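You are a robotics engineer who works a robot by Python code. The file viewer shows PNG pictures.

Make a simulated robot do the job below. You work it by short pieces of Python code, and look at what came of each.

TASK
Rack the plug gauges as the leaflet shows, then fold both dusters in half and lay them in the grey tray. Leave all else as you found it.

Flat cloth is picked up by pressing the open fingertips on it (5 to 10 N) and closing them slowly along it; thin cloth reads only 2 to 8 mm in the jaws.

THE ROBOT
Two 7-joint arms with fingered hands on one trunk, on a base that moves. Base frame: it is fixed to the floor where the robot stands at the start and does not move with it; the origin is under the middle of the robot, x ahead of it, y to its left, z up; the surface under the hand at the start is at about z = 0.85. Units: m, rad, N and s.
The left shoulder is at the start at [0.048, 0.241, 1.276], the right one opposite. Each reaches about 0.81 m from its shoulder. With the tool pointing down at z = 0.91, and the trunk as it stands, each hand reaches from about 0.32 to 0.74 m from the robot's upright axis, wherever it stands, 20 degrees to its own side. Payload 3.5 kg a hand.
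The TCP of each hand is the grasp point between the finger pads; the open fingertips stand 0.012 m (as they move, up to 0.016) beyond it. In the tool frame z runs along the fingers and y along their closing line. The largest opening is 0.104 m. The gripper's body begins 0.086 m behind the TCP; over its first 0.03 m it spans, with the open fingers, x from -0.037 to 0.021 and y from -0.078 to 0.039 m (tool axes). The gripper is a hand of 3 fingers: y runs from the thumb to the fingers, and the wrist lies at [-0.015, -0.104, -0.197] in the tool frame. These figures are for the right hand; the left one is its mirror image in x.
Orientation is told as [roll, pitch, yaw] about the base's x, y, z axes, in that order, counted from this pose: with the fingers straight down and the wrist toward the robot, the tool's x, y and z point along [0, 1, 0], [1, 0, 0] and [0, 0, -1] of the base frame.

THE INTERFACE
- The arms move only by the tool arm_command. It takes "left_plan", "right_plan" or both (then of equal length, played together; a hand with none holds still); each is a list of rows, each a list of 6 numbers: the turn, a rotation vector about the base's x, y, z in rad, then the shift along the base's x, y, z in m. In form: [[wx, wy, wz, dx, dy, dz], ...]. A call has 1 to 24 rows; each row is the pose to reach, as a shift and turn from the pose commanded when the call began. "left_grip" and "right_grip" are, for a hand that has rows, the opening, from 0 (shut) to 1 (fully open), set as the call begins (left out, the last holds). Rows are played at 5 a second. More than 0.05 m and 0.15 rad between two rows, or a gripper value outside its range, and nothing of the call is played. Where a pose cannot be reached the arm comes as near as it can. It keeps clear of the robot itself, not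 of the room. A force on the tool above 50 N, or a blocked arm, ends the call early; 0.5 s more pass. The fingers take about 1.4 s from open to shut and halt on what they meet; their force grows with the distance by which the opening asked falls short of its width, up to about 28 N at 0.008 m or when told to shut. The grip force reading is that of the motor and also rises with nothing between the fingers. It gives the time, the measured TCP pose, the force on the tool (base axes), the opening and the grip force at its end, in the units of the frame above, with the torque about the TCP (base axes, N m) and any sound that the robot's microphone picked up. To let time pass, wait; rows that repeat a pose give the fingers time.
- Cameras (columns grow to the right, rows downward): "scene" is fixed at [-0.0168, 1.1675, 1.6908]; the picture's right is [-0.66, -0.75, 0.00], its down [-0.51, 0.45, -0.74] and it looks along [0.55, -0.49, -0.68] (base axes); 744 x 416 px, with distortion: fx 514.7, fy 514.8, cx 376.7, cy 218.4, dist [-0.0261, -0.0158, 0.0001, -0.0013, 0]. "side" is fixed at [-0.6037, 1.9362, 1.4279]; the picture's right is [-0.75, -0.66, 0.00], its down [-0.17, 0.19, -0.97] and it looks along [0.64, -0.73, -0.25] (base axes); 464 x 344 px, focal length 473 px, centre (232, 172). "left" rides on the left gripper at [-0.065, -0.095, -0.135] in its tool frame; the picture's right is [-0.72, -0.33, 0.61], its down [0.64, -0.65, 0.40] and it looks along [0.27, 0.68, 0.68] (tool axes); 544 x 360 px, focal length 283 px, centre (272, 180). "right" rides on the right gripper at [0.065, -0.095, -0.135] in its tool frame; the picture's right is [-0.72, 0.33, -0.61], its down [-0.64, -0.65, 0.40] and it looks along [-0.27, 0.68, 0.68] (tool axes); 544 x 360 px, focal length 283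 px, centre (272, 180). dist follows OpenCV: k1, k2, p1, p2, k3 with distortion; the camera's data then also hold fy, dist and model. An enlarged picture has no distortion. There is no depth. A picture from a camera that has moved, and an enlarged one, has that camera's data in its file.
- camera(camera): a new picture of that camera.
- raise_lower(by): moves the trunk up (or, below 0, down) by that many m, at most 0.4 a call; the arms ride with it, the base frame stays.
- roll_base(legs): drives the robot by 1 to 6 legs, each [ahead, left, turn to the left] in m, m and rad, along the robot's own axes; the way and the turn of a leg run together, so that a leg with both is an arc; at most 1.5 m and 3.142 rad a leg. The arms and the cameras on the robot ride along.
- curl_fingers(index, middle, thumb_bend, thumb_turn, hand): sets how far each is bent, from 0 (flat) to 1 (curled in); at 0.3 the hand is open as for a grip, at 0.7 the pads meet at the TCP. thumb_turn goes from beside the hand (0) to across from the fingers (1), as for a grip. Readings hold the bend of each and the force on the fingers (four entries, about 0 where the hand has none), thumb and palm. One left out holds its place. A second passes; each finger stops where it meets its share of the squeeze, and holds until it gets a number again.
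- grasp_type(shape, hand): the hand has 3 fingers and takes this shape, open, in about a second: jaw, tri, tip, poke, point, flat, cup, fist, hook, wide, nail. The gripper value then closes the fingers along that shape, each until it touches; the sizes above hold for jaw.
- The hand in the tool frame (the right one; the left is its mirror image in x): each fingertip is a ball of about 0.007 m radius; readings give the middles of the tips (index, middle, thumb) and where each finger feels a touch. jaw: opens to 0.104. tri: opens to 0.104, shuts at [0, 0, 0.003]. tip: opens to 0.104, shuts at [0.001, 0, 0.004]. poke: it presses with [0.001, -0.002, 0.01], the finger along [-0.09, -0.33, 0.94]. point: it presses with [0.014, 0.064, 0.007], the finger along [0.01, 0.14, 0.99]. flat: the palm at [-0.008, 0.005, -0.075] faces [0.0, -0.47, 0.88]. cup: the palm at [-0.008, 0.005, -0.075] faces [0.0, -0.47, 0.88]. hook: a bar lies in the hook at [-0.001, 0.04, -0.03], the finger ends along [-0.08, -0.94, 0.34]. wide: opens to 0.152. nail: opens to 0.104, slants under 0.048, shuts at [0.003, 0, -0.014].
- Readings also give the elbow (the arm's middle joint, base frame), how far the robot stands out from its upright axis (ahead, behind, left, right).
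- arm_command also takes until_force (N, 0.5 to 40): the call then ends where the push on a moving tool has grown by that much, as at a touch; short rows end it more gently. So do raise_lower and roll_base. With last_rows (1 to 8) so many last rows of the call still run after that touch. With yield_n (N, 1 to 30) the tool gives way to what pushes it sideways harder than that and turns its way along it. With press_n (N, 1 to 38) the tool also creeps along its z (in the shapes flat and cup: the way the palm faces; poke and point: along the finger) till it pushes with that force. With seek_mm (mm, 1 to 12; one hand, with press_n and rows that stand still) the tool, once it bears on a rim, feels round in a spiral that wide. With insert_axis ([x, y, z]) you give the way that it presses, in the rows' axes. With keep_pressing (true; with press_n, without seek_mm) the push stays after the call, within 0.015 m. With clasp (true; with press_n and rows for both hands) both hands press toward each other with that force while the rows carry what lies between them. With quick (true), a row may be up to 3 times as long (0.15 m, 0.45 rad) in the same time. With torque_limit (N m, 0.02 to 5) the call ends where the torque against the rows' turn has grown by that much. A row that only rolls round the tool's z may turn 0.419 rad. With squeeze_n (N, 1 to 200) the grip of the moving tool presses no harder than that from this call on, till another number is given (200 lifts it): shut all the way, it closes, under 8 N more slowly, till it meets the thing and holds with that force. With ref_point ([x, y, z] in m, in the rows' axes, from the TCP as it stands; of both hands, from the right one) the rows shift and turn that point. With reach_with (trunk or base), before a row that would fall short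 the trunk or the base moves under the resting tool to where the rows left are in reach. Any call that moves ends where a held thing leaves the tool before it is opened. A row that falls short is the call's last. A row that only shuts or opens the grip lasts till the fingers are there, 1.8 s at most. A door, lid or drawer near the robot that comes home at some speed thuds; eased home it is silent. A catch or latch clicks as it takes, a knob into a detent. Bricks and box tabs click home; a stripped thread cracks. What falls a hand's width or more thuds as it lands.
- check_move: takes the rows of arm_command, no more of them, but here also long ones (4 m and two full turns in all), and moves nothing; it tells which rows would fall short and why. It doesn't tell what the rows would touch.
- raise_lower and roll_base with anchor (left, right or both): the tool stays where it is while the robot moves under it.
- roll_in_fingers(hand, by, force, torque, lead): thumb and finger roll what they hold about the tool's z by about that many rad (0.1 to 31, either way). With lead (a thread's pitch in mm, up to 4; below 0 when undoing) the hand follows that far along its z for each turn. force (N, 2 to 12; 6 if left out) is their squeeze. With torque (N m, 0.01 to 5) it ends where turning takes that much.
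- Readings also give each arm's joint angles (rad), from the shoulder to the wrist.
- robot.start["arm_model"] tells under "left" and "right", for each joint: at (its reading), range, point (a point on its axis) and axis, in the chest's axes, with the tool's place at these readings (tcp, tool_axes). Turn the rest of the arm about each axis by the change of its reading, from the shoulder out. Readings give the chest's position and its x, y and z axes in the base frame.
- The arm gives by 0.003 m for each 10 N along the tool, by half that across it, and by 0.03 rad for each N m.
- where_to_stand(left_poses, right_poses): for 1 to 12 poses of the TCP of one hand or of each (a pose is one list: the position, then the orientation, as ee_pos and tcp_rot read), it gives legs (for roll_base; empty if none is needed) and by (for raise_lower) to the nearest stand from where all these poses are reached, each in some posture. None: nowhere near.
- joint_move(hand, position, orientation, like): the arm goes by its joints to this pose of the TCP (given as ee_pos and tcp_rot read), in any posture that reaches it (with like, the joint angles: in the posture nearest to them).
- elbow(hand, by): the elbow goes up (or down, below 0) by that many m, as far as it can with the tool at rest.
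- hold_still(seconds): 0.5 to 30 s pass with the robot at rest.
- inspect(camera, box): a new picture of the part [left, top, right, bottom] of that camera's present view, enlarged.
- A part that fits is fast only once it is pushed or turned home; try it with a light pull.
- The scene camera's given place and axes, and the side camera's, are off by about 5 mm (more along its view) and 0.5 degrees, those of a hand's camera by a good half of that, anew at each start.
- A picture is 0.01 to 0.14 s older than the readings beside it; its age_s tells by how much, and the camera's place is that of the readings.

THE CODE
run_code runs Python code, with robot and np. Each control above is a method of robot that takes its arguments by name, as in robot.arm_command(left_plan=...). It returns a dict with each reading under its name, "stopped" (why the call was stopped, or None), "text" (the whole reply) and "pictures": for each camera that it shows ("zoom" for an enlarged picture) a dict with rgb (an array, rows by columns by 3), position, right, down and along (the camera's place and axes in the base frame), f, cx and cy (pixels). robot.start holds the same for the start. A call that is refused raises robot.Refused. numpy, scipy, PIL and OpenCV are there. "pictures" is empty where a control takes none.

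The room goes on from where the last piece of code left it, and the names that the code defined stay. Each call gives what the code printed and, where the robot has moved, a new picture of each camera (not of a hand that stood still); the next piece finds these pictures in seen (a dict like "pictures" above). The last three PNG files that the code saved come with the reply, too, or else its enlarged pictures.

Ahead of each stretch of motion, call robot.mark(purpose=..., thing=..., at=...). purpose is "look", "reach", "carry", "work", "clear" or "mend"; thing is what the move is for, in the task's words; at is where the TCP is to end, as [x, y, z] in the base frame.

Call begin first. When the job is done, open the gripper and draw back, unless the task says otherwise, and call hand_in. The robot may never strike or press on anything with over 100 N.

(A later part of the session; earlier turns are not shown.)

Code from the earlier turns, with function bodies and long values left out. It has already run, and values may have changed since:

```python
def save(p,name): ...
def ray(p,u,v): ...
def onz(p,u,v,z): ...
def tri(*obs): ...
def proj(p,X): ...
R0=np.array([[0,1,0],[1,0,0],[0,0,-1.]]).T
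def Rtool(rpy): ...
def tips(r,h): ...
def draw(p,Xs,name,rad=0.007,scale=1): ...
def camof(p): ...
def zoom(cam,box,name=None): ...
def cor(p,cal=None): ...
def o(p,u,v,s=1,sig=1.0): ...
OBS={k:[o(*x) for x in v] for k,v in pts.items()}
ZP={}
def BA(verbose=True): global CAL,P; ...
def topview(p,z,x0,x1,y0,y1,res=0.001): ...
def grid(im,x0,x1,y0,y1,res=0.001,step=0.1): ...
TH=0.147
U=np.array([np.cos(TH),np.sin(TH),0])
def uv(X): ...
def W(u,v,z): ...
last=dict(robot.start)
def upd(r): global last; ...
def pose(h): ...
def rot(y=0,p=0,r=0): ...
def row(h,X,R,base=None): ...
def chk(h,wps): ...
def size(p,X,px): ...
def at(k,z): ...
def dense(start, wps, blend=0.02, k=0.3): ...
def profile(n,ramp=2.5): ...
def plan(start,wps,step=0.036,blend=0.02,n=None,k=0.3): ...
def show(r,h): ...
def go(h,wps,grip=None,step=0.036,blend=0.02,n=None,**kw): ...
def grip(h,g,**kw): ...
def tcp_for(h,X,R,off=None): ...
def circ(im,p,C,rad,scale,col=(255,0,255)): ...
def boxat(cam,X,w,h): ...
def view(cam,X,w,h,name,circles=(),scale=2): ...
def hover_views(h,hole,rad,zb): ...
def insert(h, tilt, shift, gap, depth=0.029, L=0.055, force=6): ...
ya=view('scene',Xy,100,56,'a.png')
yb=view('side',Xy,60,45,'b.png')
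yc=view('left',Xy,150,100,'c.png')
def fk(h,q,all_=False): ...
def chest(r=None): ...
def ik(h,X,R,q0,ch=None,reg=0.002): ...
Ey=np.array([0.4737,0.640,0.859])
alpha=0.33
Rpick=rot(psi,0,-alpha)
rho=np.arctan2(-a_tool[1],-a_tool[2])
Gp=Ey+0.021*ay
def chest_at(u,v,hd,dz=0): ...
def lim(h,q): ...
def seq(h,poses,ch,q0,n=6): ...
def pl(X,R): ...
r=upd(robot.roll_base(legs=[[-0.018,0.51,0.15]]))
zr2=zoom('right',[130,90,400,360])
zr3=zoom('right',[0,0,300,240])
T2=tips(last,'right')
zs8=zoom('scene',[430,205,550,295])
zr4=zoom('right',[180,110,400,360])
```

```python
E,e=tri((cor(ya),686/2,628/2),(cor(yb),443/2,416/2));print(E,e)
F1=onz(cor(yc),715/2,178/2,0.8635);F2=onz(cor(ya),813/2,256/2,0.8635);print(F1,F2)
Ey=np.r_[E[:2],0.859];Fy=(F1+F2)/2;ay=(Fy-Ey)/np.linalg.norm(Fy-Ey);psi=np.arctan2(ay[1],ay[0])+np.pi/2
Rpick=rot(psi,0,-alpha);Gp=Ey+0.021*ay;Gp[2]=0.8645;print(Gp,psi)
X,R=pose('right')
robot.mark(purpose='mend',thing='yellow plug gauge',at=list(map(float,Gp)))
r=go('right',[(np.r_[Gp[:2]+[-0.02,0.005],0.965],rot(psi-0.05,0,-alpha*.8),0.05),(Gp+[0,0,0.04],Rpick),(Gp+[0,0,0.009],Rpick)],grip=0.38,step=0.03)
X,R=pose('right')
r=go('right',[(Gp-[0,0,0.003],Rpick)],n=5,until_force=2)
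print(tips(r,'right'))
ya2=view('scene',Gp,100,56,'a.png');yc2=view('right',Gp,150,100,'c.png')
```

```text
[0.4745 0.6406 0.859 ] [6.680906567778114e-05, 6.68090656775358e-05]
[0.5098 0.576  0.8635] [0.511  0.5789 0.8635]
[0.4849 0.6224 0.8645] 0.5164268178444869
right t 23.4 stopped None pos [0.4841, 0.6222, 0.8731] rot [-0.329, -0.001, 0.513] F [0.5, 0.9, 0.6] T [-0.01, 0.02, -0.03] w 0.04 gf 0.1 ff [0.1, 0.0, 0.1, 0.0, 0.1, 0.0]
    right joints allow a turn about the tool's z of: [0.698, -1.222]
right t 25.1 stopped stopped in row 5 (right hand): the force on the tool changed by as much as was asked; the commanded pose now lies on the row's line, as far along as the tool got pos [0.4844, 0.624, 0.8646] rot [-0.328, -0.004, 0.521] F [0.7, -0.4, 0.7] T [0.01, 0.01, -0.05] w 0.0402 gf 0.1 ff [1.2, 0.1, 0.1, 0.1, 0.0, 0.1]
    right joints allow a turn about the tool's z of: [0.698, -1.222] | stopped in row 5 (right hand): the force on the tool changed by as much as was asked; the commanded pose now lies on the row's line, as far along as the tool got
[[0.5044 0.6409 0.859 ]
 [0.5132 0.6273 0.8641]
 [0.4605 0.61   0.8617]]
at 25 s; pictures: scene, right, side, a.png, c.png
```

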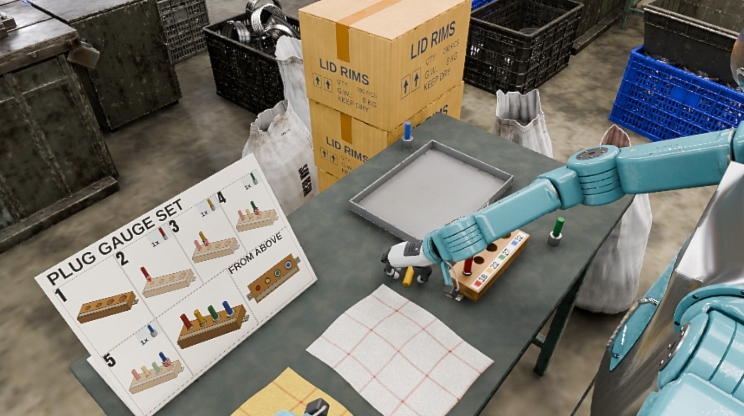

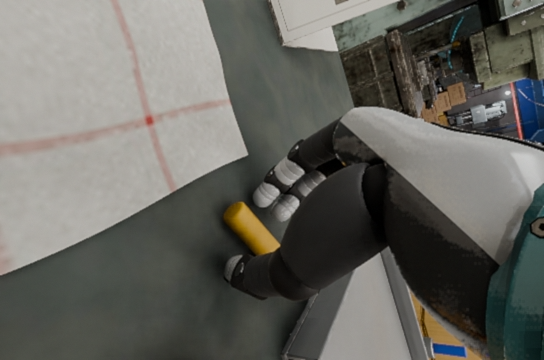

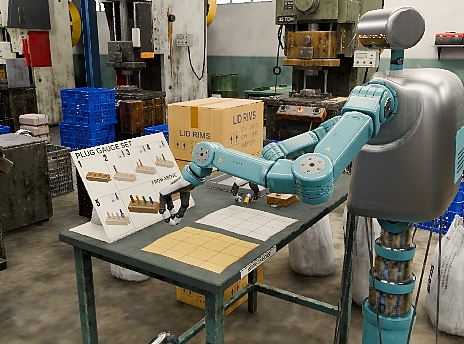

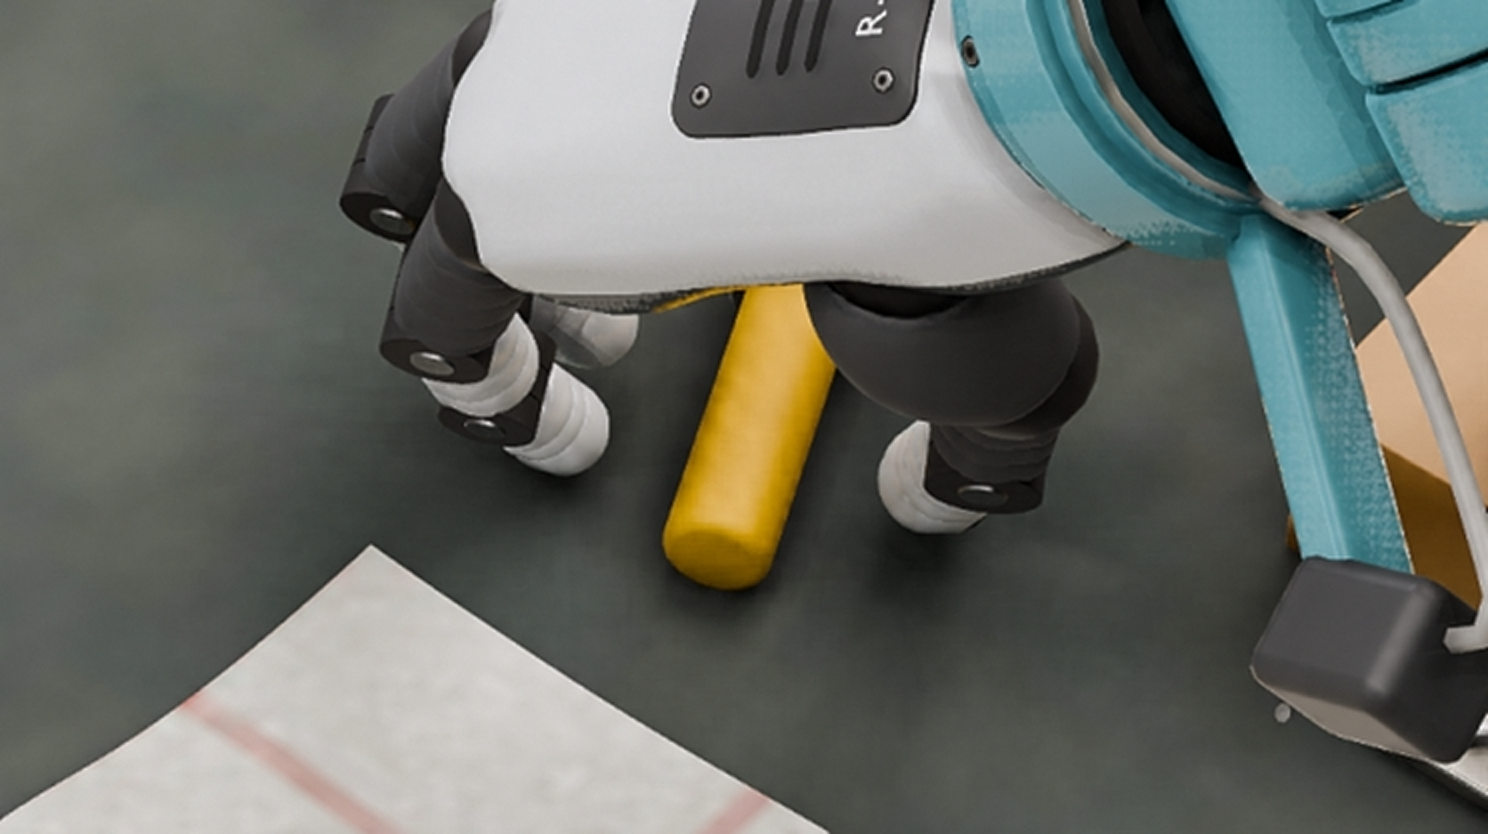

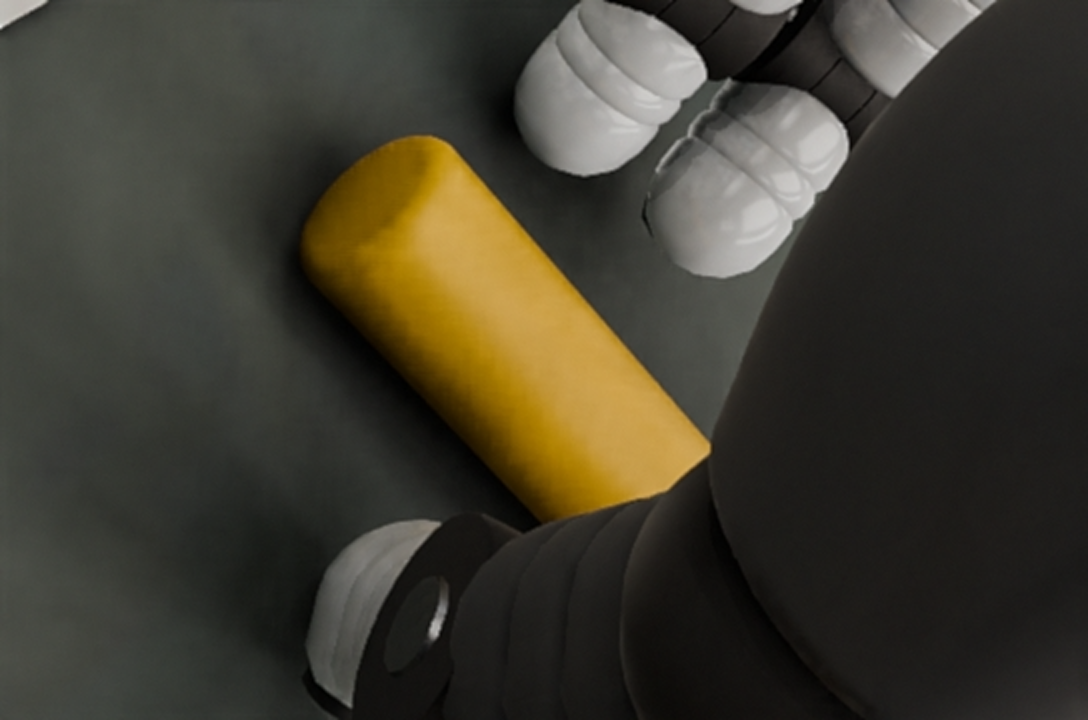

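```python
r=grip('right',0.0,squeeze_n=7.5)
print(r['right_fingertips'],tips(r,'right'),r['right_bend'])
yc2=view('right',Gp,150,100,'c.png');ya2=view('scene',Gp,100,56,'a.png')
```

```text
right t 27.0 stopped None pos [0.4832, 0.6233, 0.8645] rot [-0.328, -0.004, 0.522] F [-0.8, 0.5, 2.8] T [0.01, 0.02, -0.01] w 0.0119 gf 7.2 ff [6.9, 1.0, 0.1, 0.1, 6.4, 0.1]
    right joints allow a turn about the tool's z of: [0.698, -1.222]
[[0.0058, 0.011, 0.0039], [-0.011, 0.0126, 0.0032], [0.0003, -0.014, 0.0029]] [[0.4906 0.6325 0.859 ]
 [0.4998 0.6197 0.8651]
 [0.4714 0.6158 0.8616]] [0.67, 0.67, 0.64, 1.0]
at 27 s; pictures: scene, right, side, c.png, a.png
```

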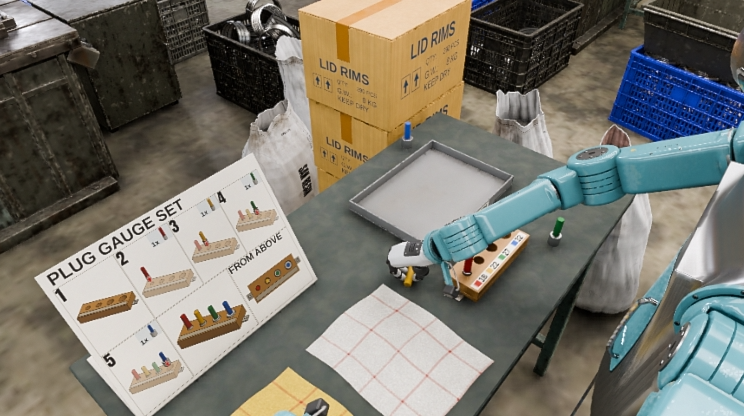

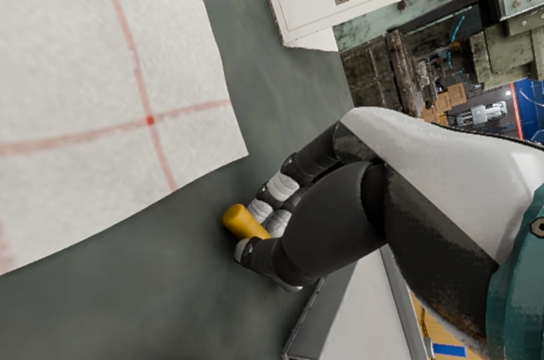

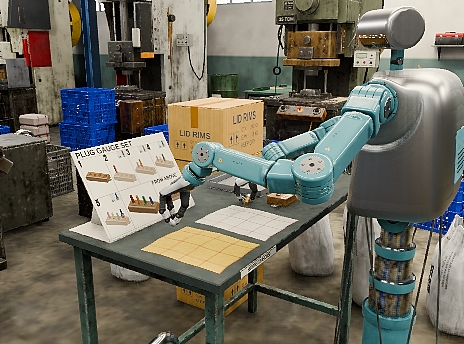

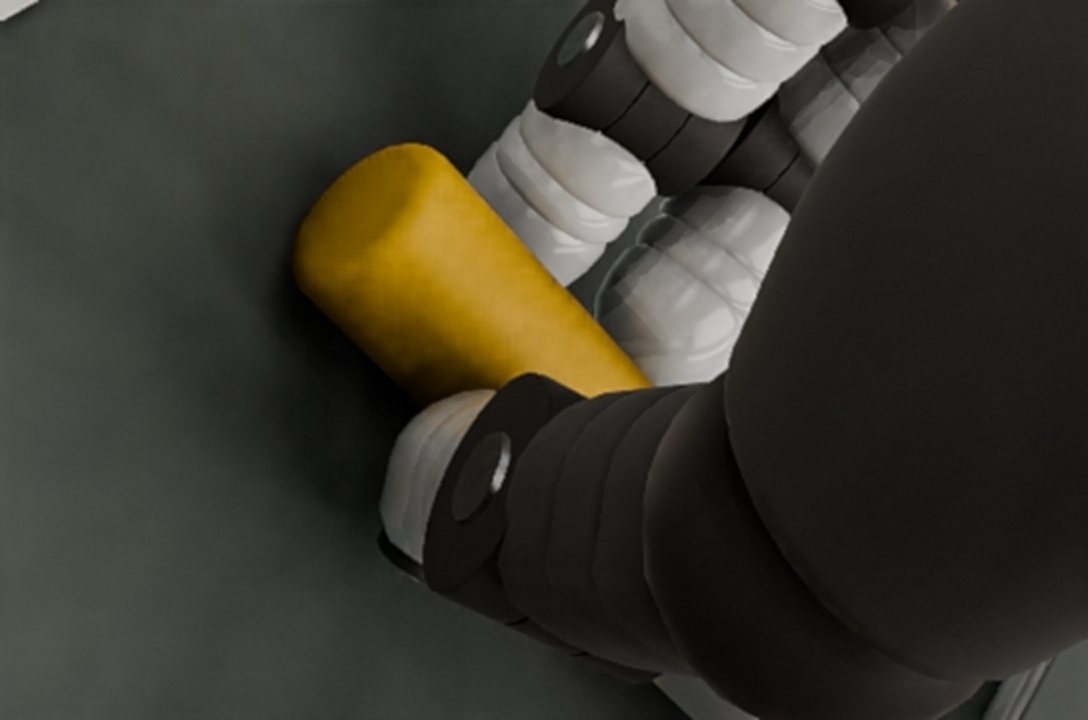

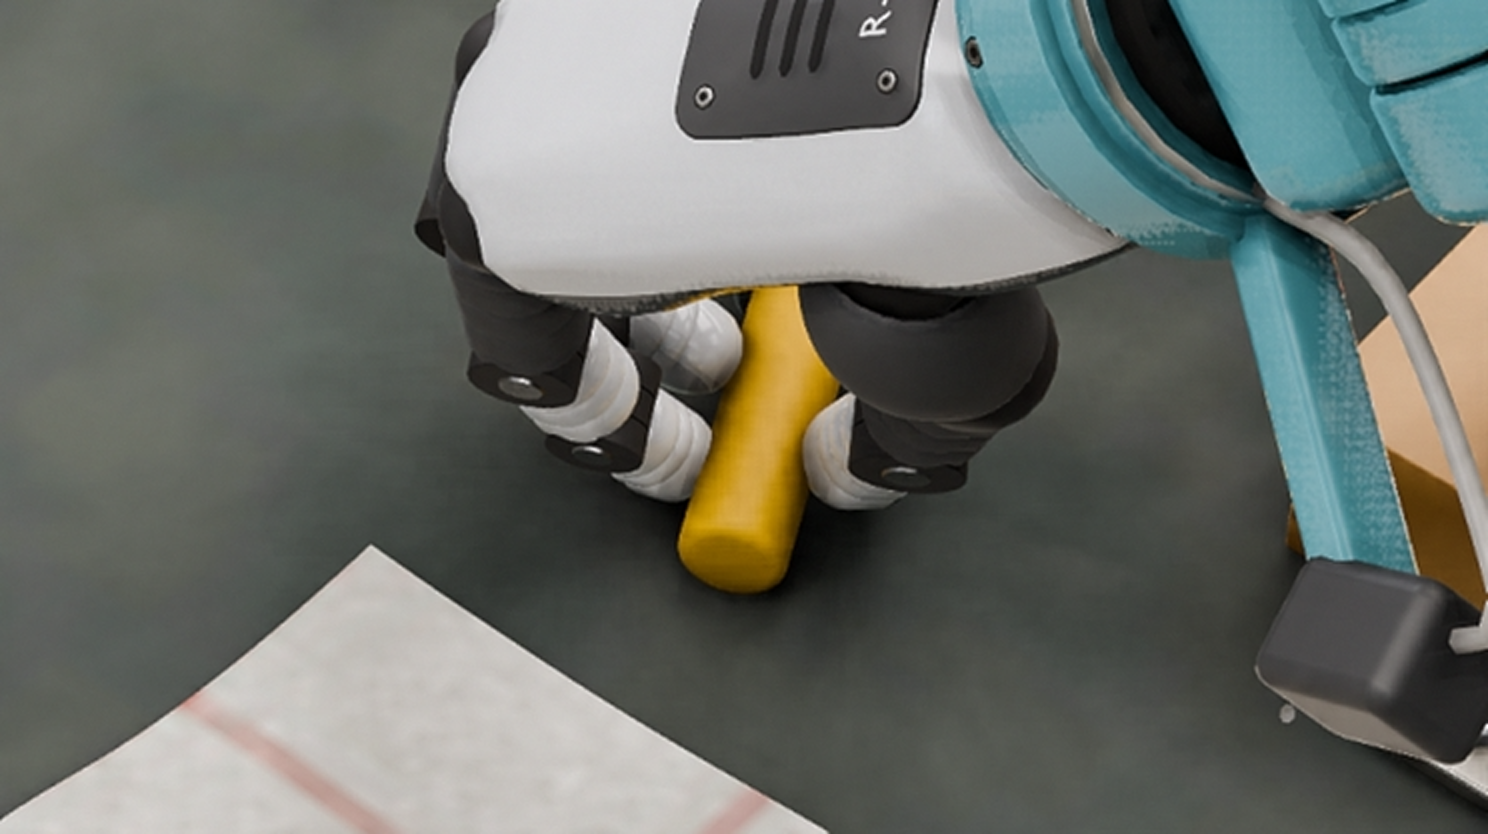

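```python
X,R=pose('right')
a_tool=R.inv().apply(ay);rho=np.arctan2(-a_tool[1],-a_tool[2]);print(a_tool,rho)
robot.mark(purpose='mend',thing='yellow plug gauge',at=list(map(float,X+[0,0,0.02])))
r=go('right',[(X+[0,0,0.022],R)],n=5,squeeze_n=11)
print(r['right_fingertips'])
X1,R1=pose('right')
yc2=view('right',X1,150,100,'c.png');ya2=view('scene',X1,100,56,'a.png');yb2=view('side',X1,60,45,'b.png')
```

```text
[-0.0053 -0.9648 -0.263 ] 1.3046759565106867
right t 28.4 stopped None pos [0.484, 0.6228, 0.8862] rot [-0.328, -0.002, 0.521] F [0.0, 0.4, -1.1] T [0.01, 0.01, 0.02] w 0.0097 gf 10.8 ff [7.7, 1.1, 0.0, 0.1, 8.1, 0.0]
    right joints allow a turn about the tool's z of: [0.873, -1.222]
[[0.0064, 0.0097, 0.0036], [-0.0116, 0.0089, 0.002], [-0.0012, -0.0142, 0.0033]]
at 28 s; pictures: scene, right, side, c.png, a.png, b.png
```

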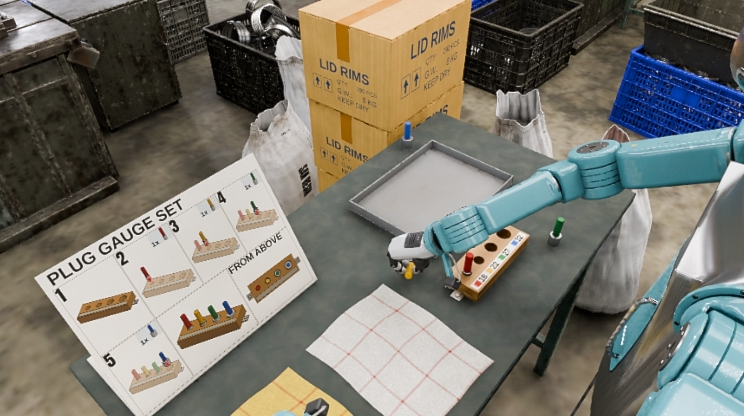

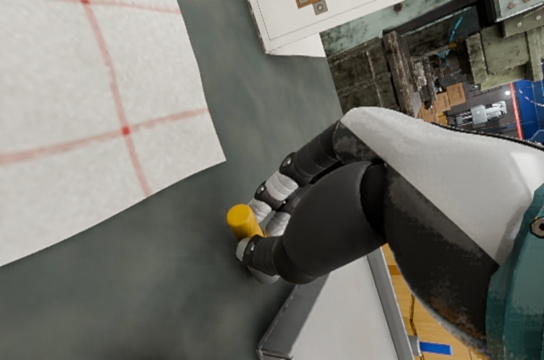

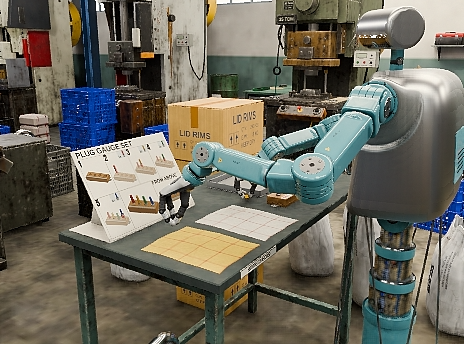

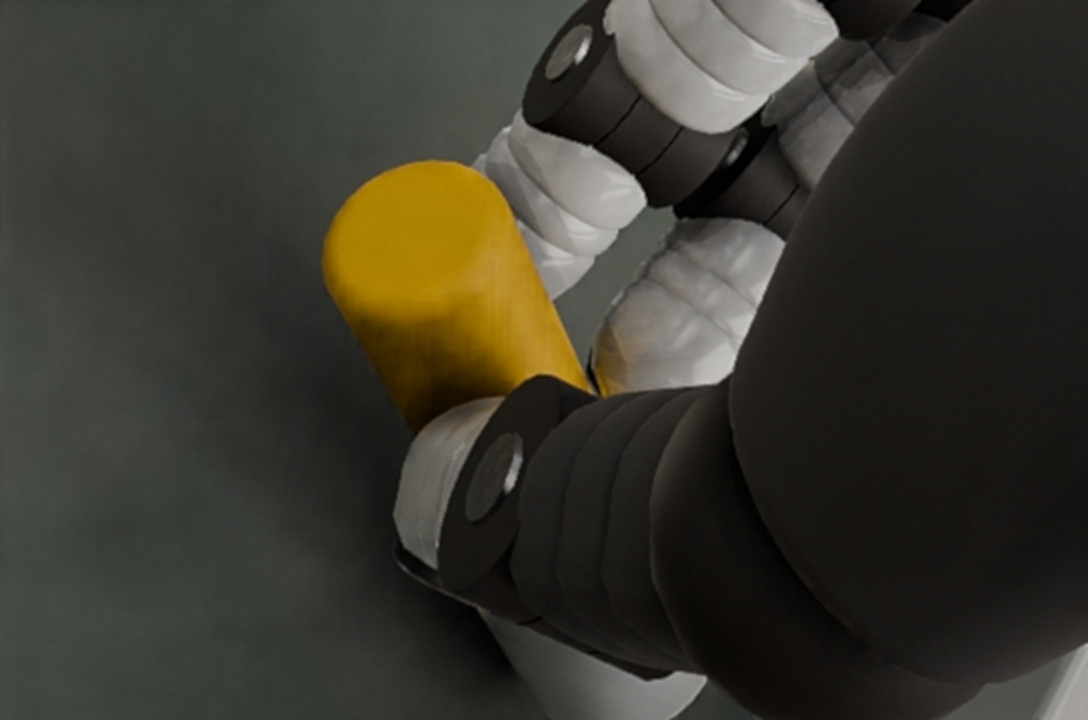

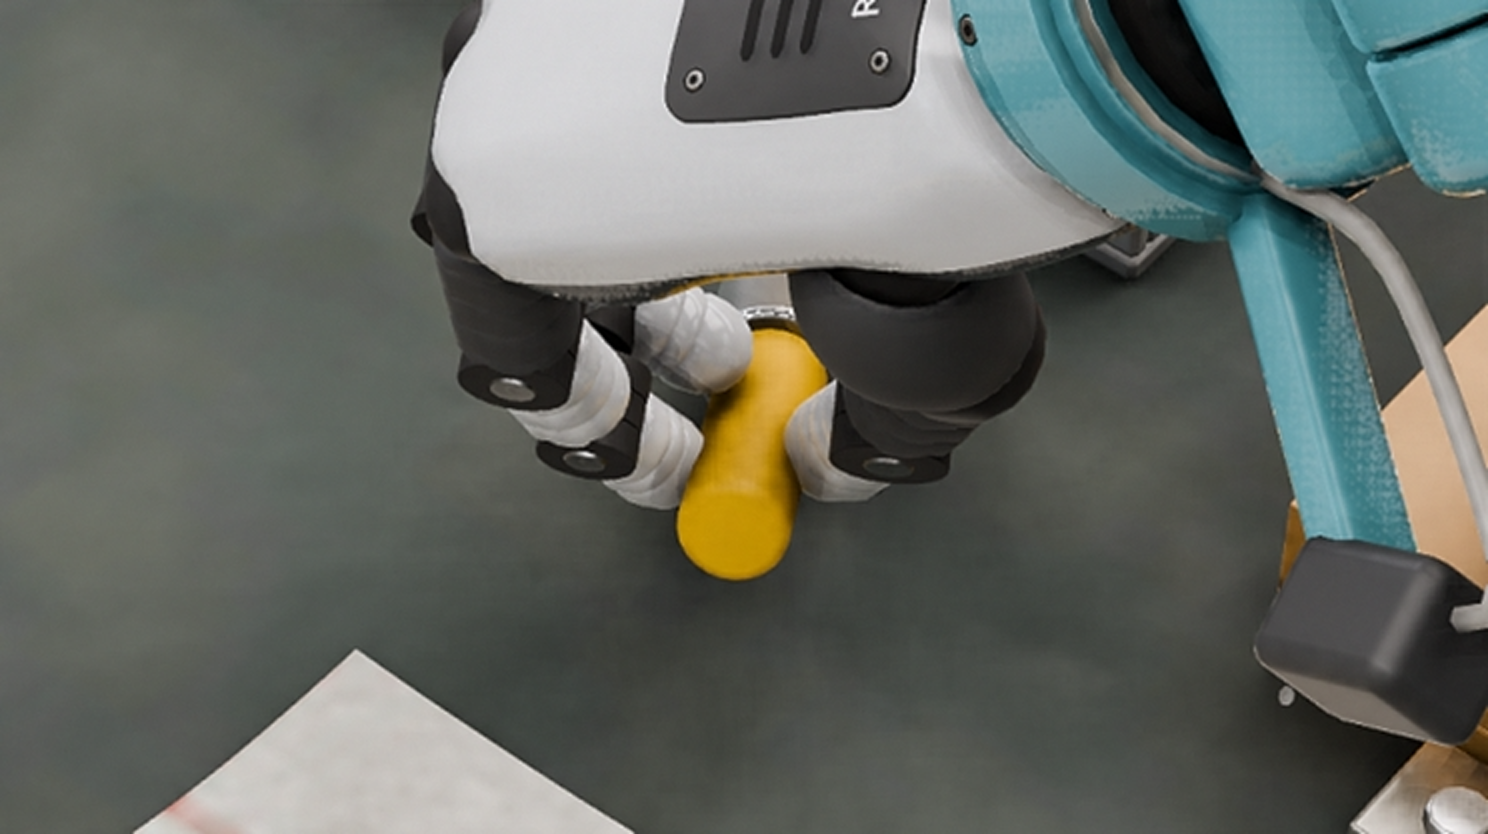

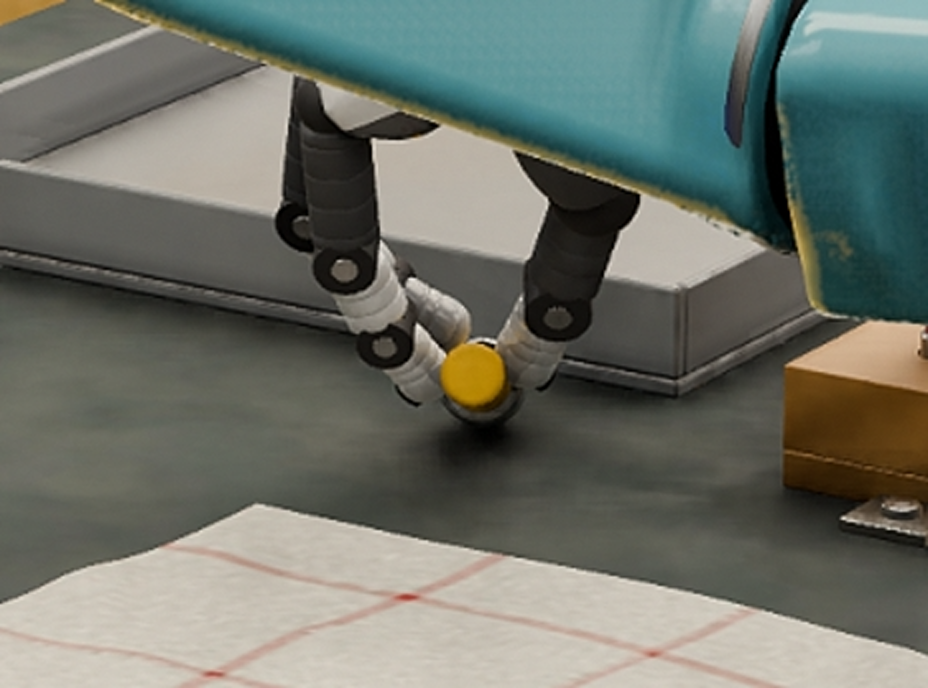

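```python
X,R=pose('right')
T_=X+[0.004,-0.008,0.03]
robot.mark(purpose='mend',thing='yellow plug gauge',at=list(map(float,T_)))
r=go('right',[(T_,rot(0.45,0,0.45))],n=11,grip=0.048,squeeze_n=14)
print(r['right_fingertips'])
X1,R1=pose('right')
yc2=view('right',X1-[0,0,.015],150,100,'c.png');ya2=view('scene',X1-[0,0,.015],100,56,'a.png');yb2=view('side',X1-[0,0,.015],60,45,'b.png')
```

```text
right t 29.9 stopped stopped in row 6 (right hand): the held thing left the tool; the commanded pose is now the measured one pos [0.485, 0.6217, 0.8974] rot [-0.075, -0.007, 0.492] F [-0.2, 0.5, 0.4] T [-0.04, -0.04, -0.02] w 0.0057 gf 11.2 ff [0.1, 0.0, 0.0, 0.0, 0.0, 0.0]
    right joints allow a turn about the tool's z of: [1.047, -1.222] | stopped in row 6 (right hand): the held thing left the tool; the commanded pose is now the measured one
[[0.0064, 0.005, 0.0029], [-0.0116, 0.007, 0.0026], [-0.0004, -0.006, 0.0011]]
at 30 s; pictures: scene, right, side, c.png, a.png, b.png
```

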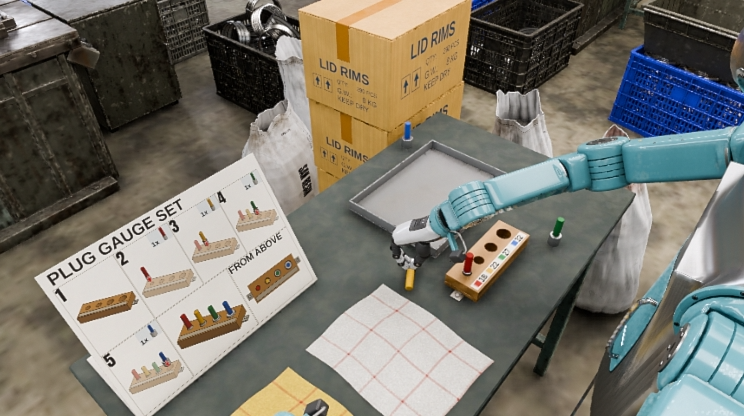

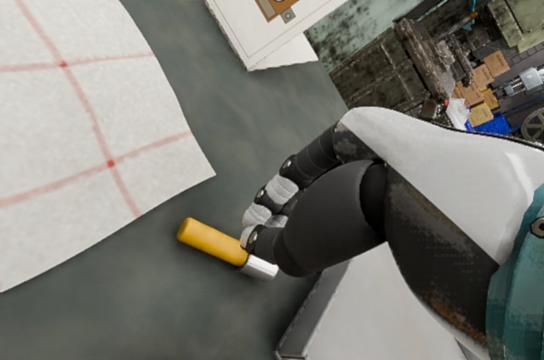

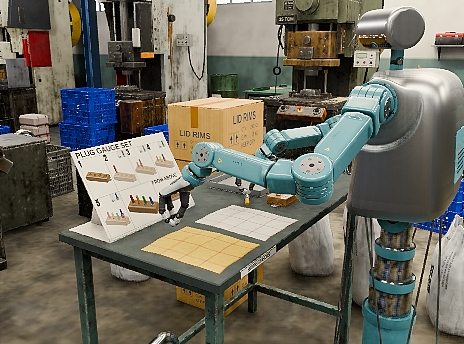

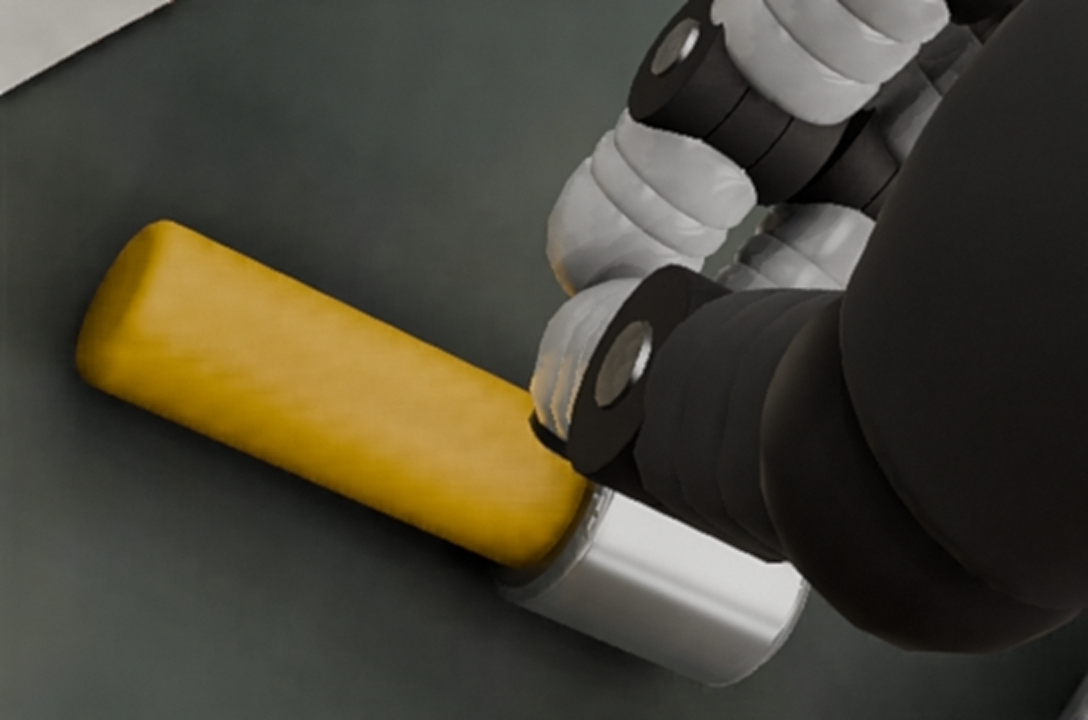

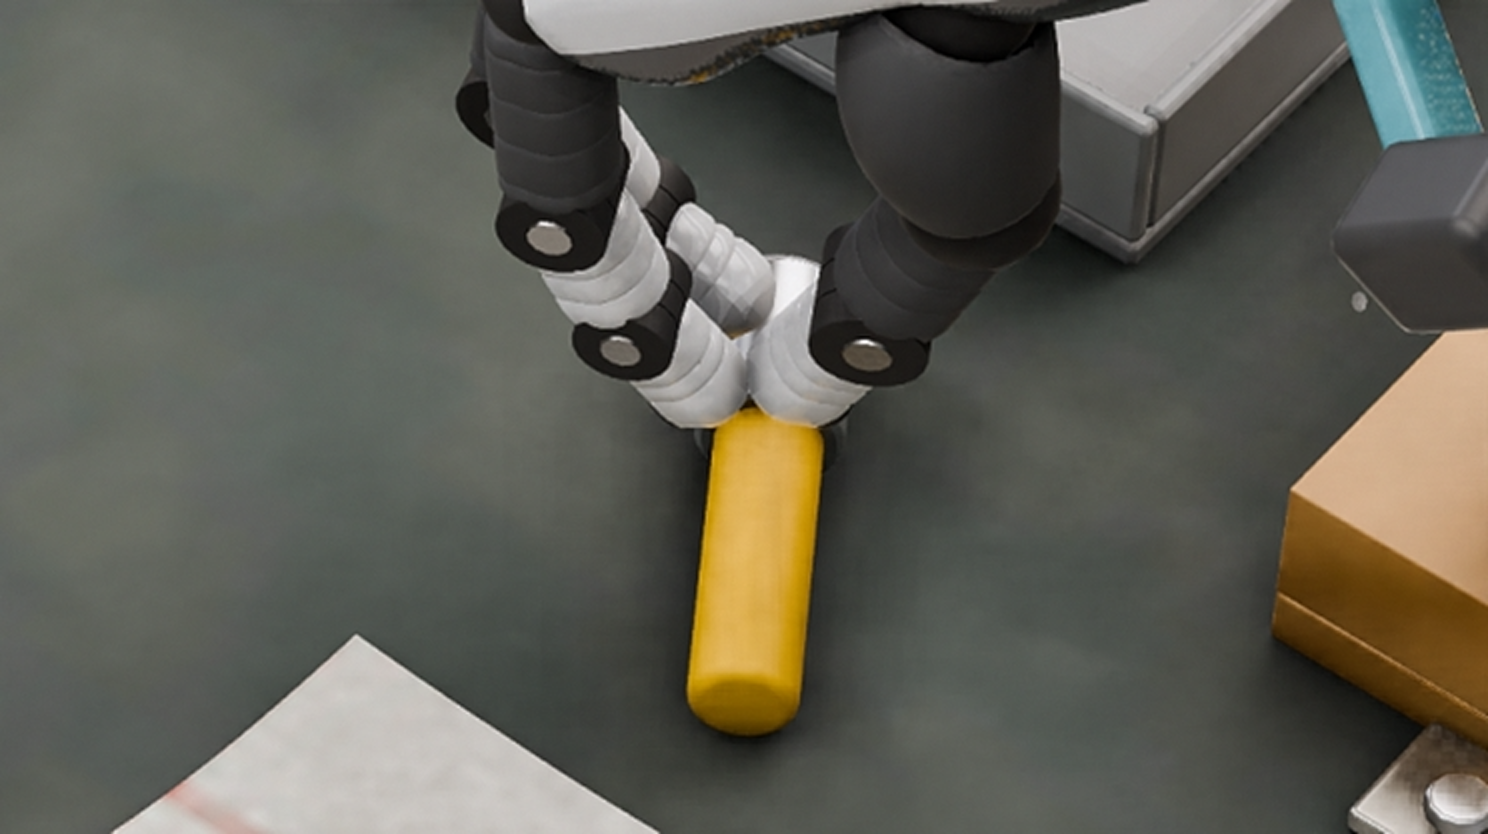

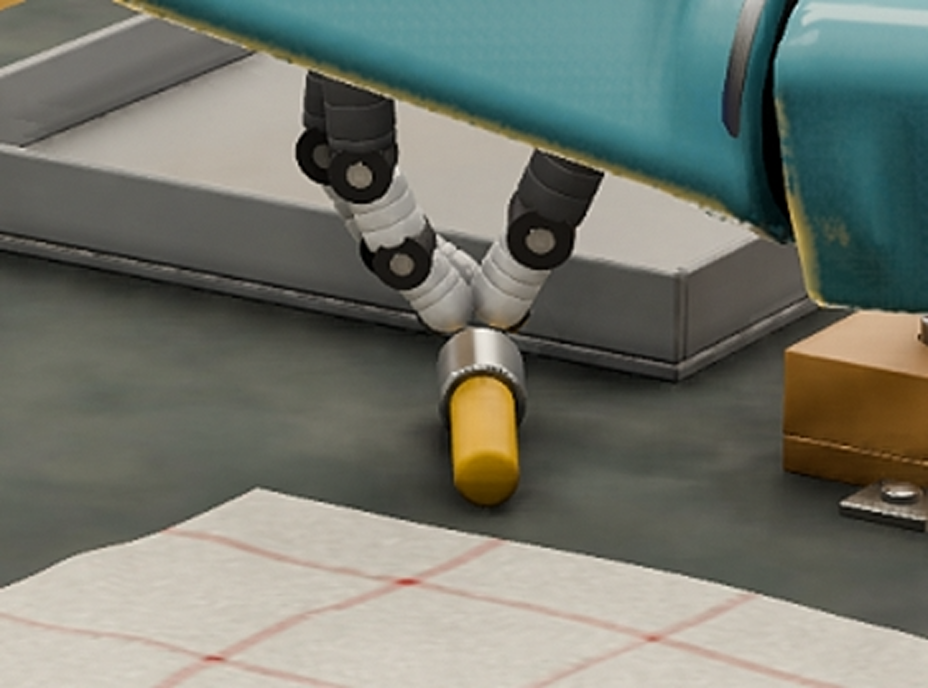

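```python
E,e=tri((cor(ya2),744/2,703/2),(cor(yb2),486/2,477/2),(cor(yc2),122/2,297/2));print(E,e)
N,e=tri((cor(ya2),770/2,448/2),(cor(yb2),483/2,403/2),(cor(yc2),553/2,515/2));print(N,e)
print(onz(cor(yc2),553/2,515/2,0.862),onz(cor(ya2),770/2,448/2,0.862),onz(cor(yb2),481/2,364/2,0.8635))
robot.mark(purpose='mend',thing='yellow plug gauge',at=list(map(float,E)))
r=upd(robot.grasp_type(shape='tip',hand='right'));show(r,'right');print(r['right_fingertips'],r['right_bend'])
X1,R1=pose('right')
ya3=view('scene',X1+[0,0,.02],160,90,'a.png');yb3=view('side',X1+[0,0,.02],80,60,'b.png');yc3=view('right',X1-[0,0,.02],300,200,'c.png')
```

```text
[0.463  0.6439 0.8588] [0.0005051366873610714, 0.00021417149124002222, 0.0005127886834666707]
[0.4941 0.607  0.8611] [0.0013505431788888025, 0.0007183786428565104, 0.0009813422836649167]
[0.4938 0.6062 0.862 ] [0.4926 0.6091 0.862 ] [0.5118 0.5871 0.8635]
right t 30.8 stopped None pos [0.4861, 0.6203, 0.8961] rot [-0.076, -0.007, 0.492] F [0.5, 0.3, -0.1] T [-0.01, 0.02, -0.05] w 0.0949 gf 0.0 ff [0.0, 0.1, 0.0, 0.0, 0.0, 0.1]
[[0.0005, 0.0542, 0.0044], [-0.0088, -0.0038, -0.0461], [0.0001, -0.0564, 0.0018]] [0.33, 0.92, 0.33, 0.98]
at 32 s; pictures: scene, right, side, a.png, b.png, c.png
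```

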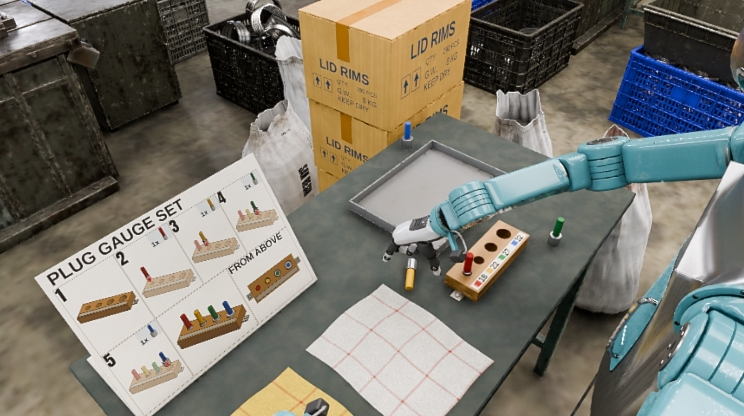

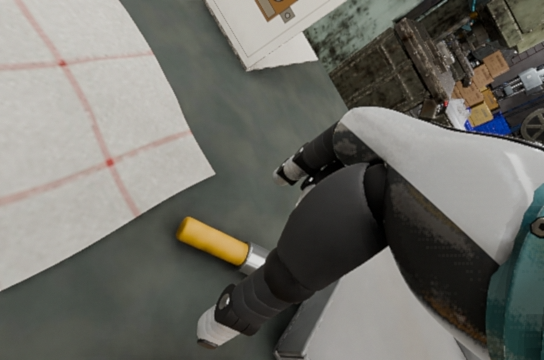

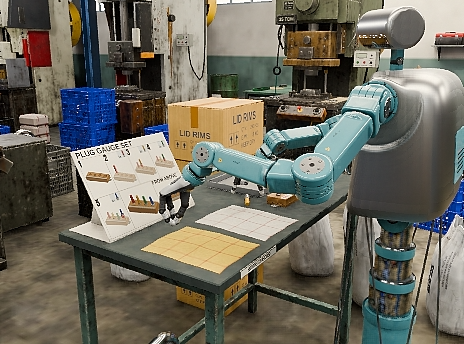

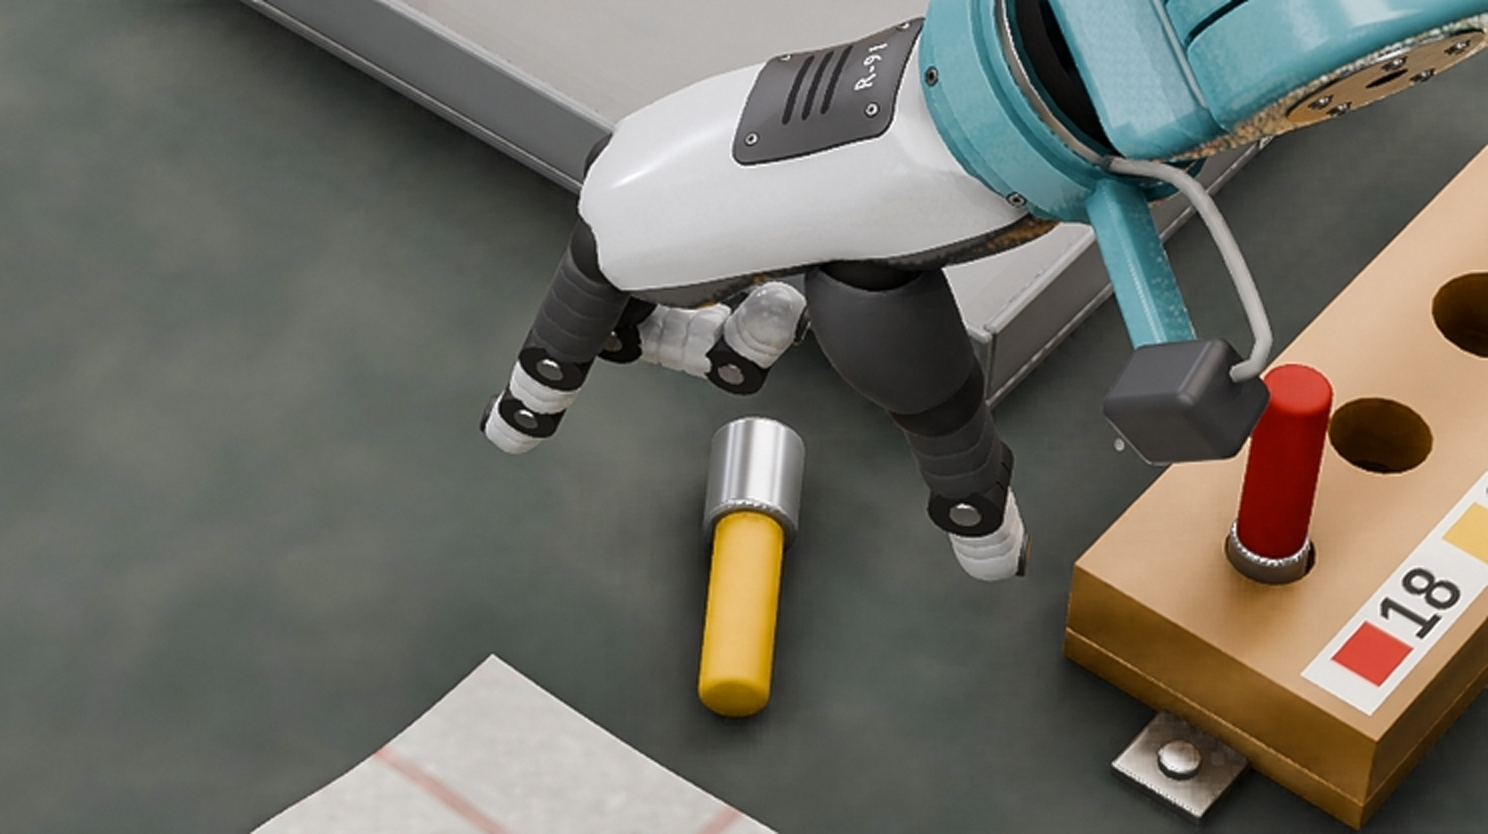

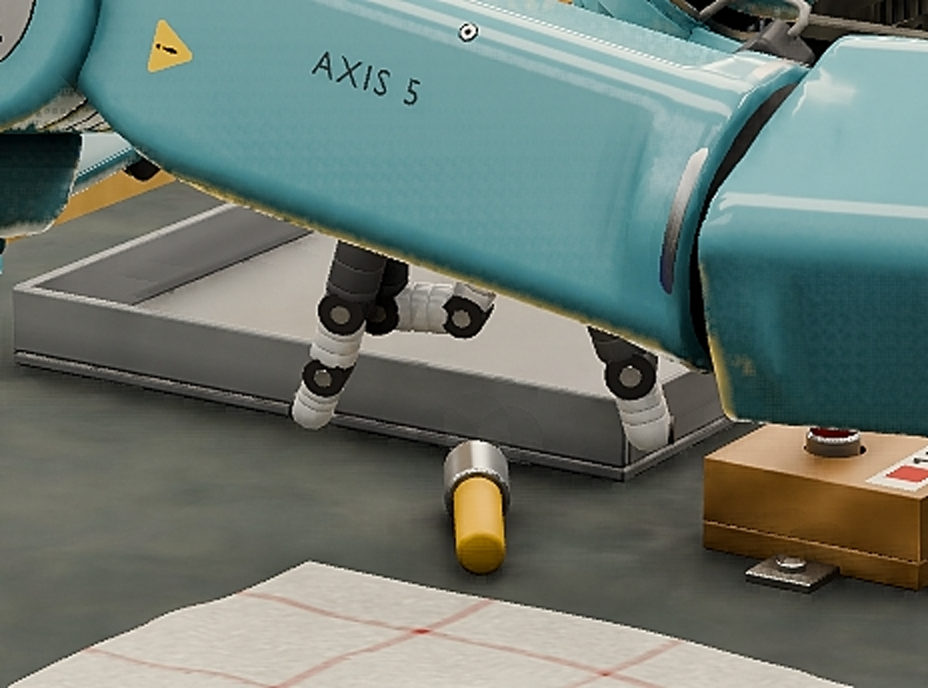

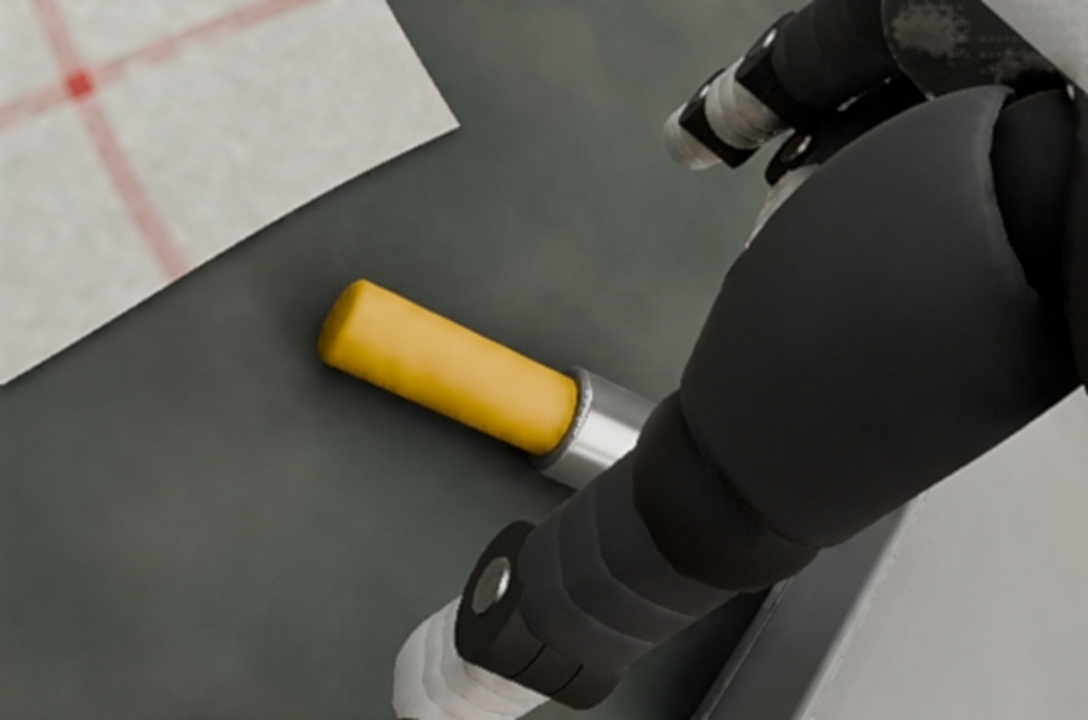

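```python
Ey=np.array([0.463,0.6439,0.859]);Ny=np.array([0.4937,0.6072,0.862]);ay=(Ny-Ey)/np.linalg.norm(Ny-Ey);psi=np.arctan2(ay[1],ay[0])+np.pi/2
alpha=0.6;Rpick=rot(psi,0,-alpha);Cp=Ey+0.031*ay;Gp=Cp-Rpick.apply(R0@[0,0,0.0035])-[0,0,0.0006];print(Cp,Gp,psi)
print(chk('right',[(Gp+[0,0,.02],Rpick),(Gp,Rpick),(Gp+[0.02,-0.02,.05],rot(psi-0.3,0,0.9)),(at('h22',0.95),rot(TH,0,0.9)),(at('h22',0.905),rot(TH,0,0.9))]))
robot.mark(purpose='mend',thing='yellow plug gauge',at=list(map(float,Gp)))
r=go('right',[(Gp+[0,0,0.024],rot(psi-0.03,0,-alpha*.85),0.015),(Gp+[0,0,0.005],Rpick)],grip=0.36,step=0.03)
r=go('right',[(Gp,Rpick)],n=3,until_force=2)
print(r['right_fingertips'],tips(r,'right'))
ya2=view('scene',Gp,100,56,'a.png');yb2=view('side',Gp,60,45,'b.png');yc2=view('right',Gp,150,100,'c.png')
```

```text
[0.4829 0.6202 0.8609] [0.4816 0.6217 0.8632] 0.6966114342949046
every row is in reach
right fingertips at the last pose, as now bent (base frame): [[0.458, 0.502, 0.904], [0.407, 0.448, 0.928], [0.346, 0.483, 0.905]]
right t 36.4 stopped None pos [0.4808, 0.6232, 0.8688] rot [-0.599, 0.007, 0.694] F [-0.5, 0.0, 0.1] T [0.03, -0.02, 0.0] w 0.038 gf 0.0 ff [0.0, 0.0, 0.0, 0.0, 0.1, 0.1]
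    right joints allow a turn about the tool's z of: [0.698, -1.222]
right t 37.3 stopped None pos [0.4822, 0.6196, 0.8644] rot [-0.598, -0.003, 0.702] F [0.4, 0.1, -0.1] T [0.02, -0.01, -0.02] w 0.0381 gf 0.0 ff [0.0, 0.0, 0.0, 0.0, 0.0, 0.0]
    right joints allow a turn about the tool's z of: [0.698, -1.222]
[[0.0007, 0.0256, 0.0047], [-0.0086, -0.0044, -0.0465], [-0.0001, -0.0273, 0.0032]] [[0.5031 0.6346 0.8602]
 [0.4664 0.6312 0.9077]
 [0.4626 0.6005 0.8617]]
at 37 s; pictures: scene, right, side, a.png, b.png, c.png
```

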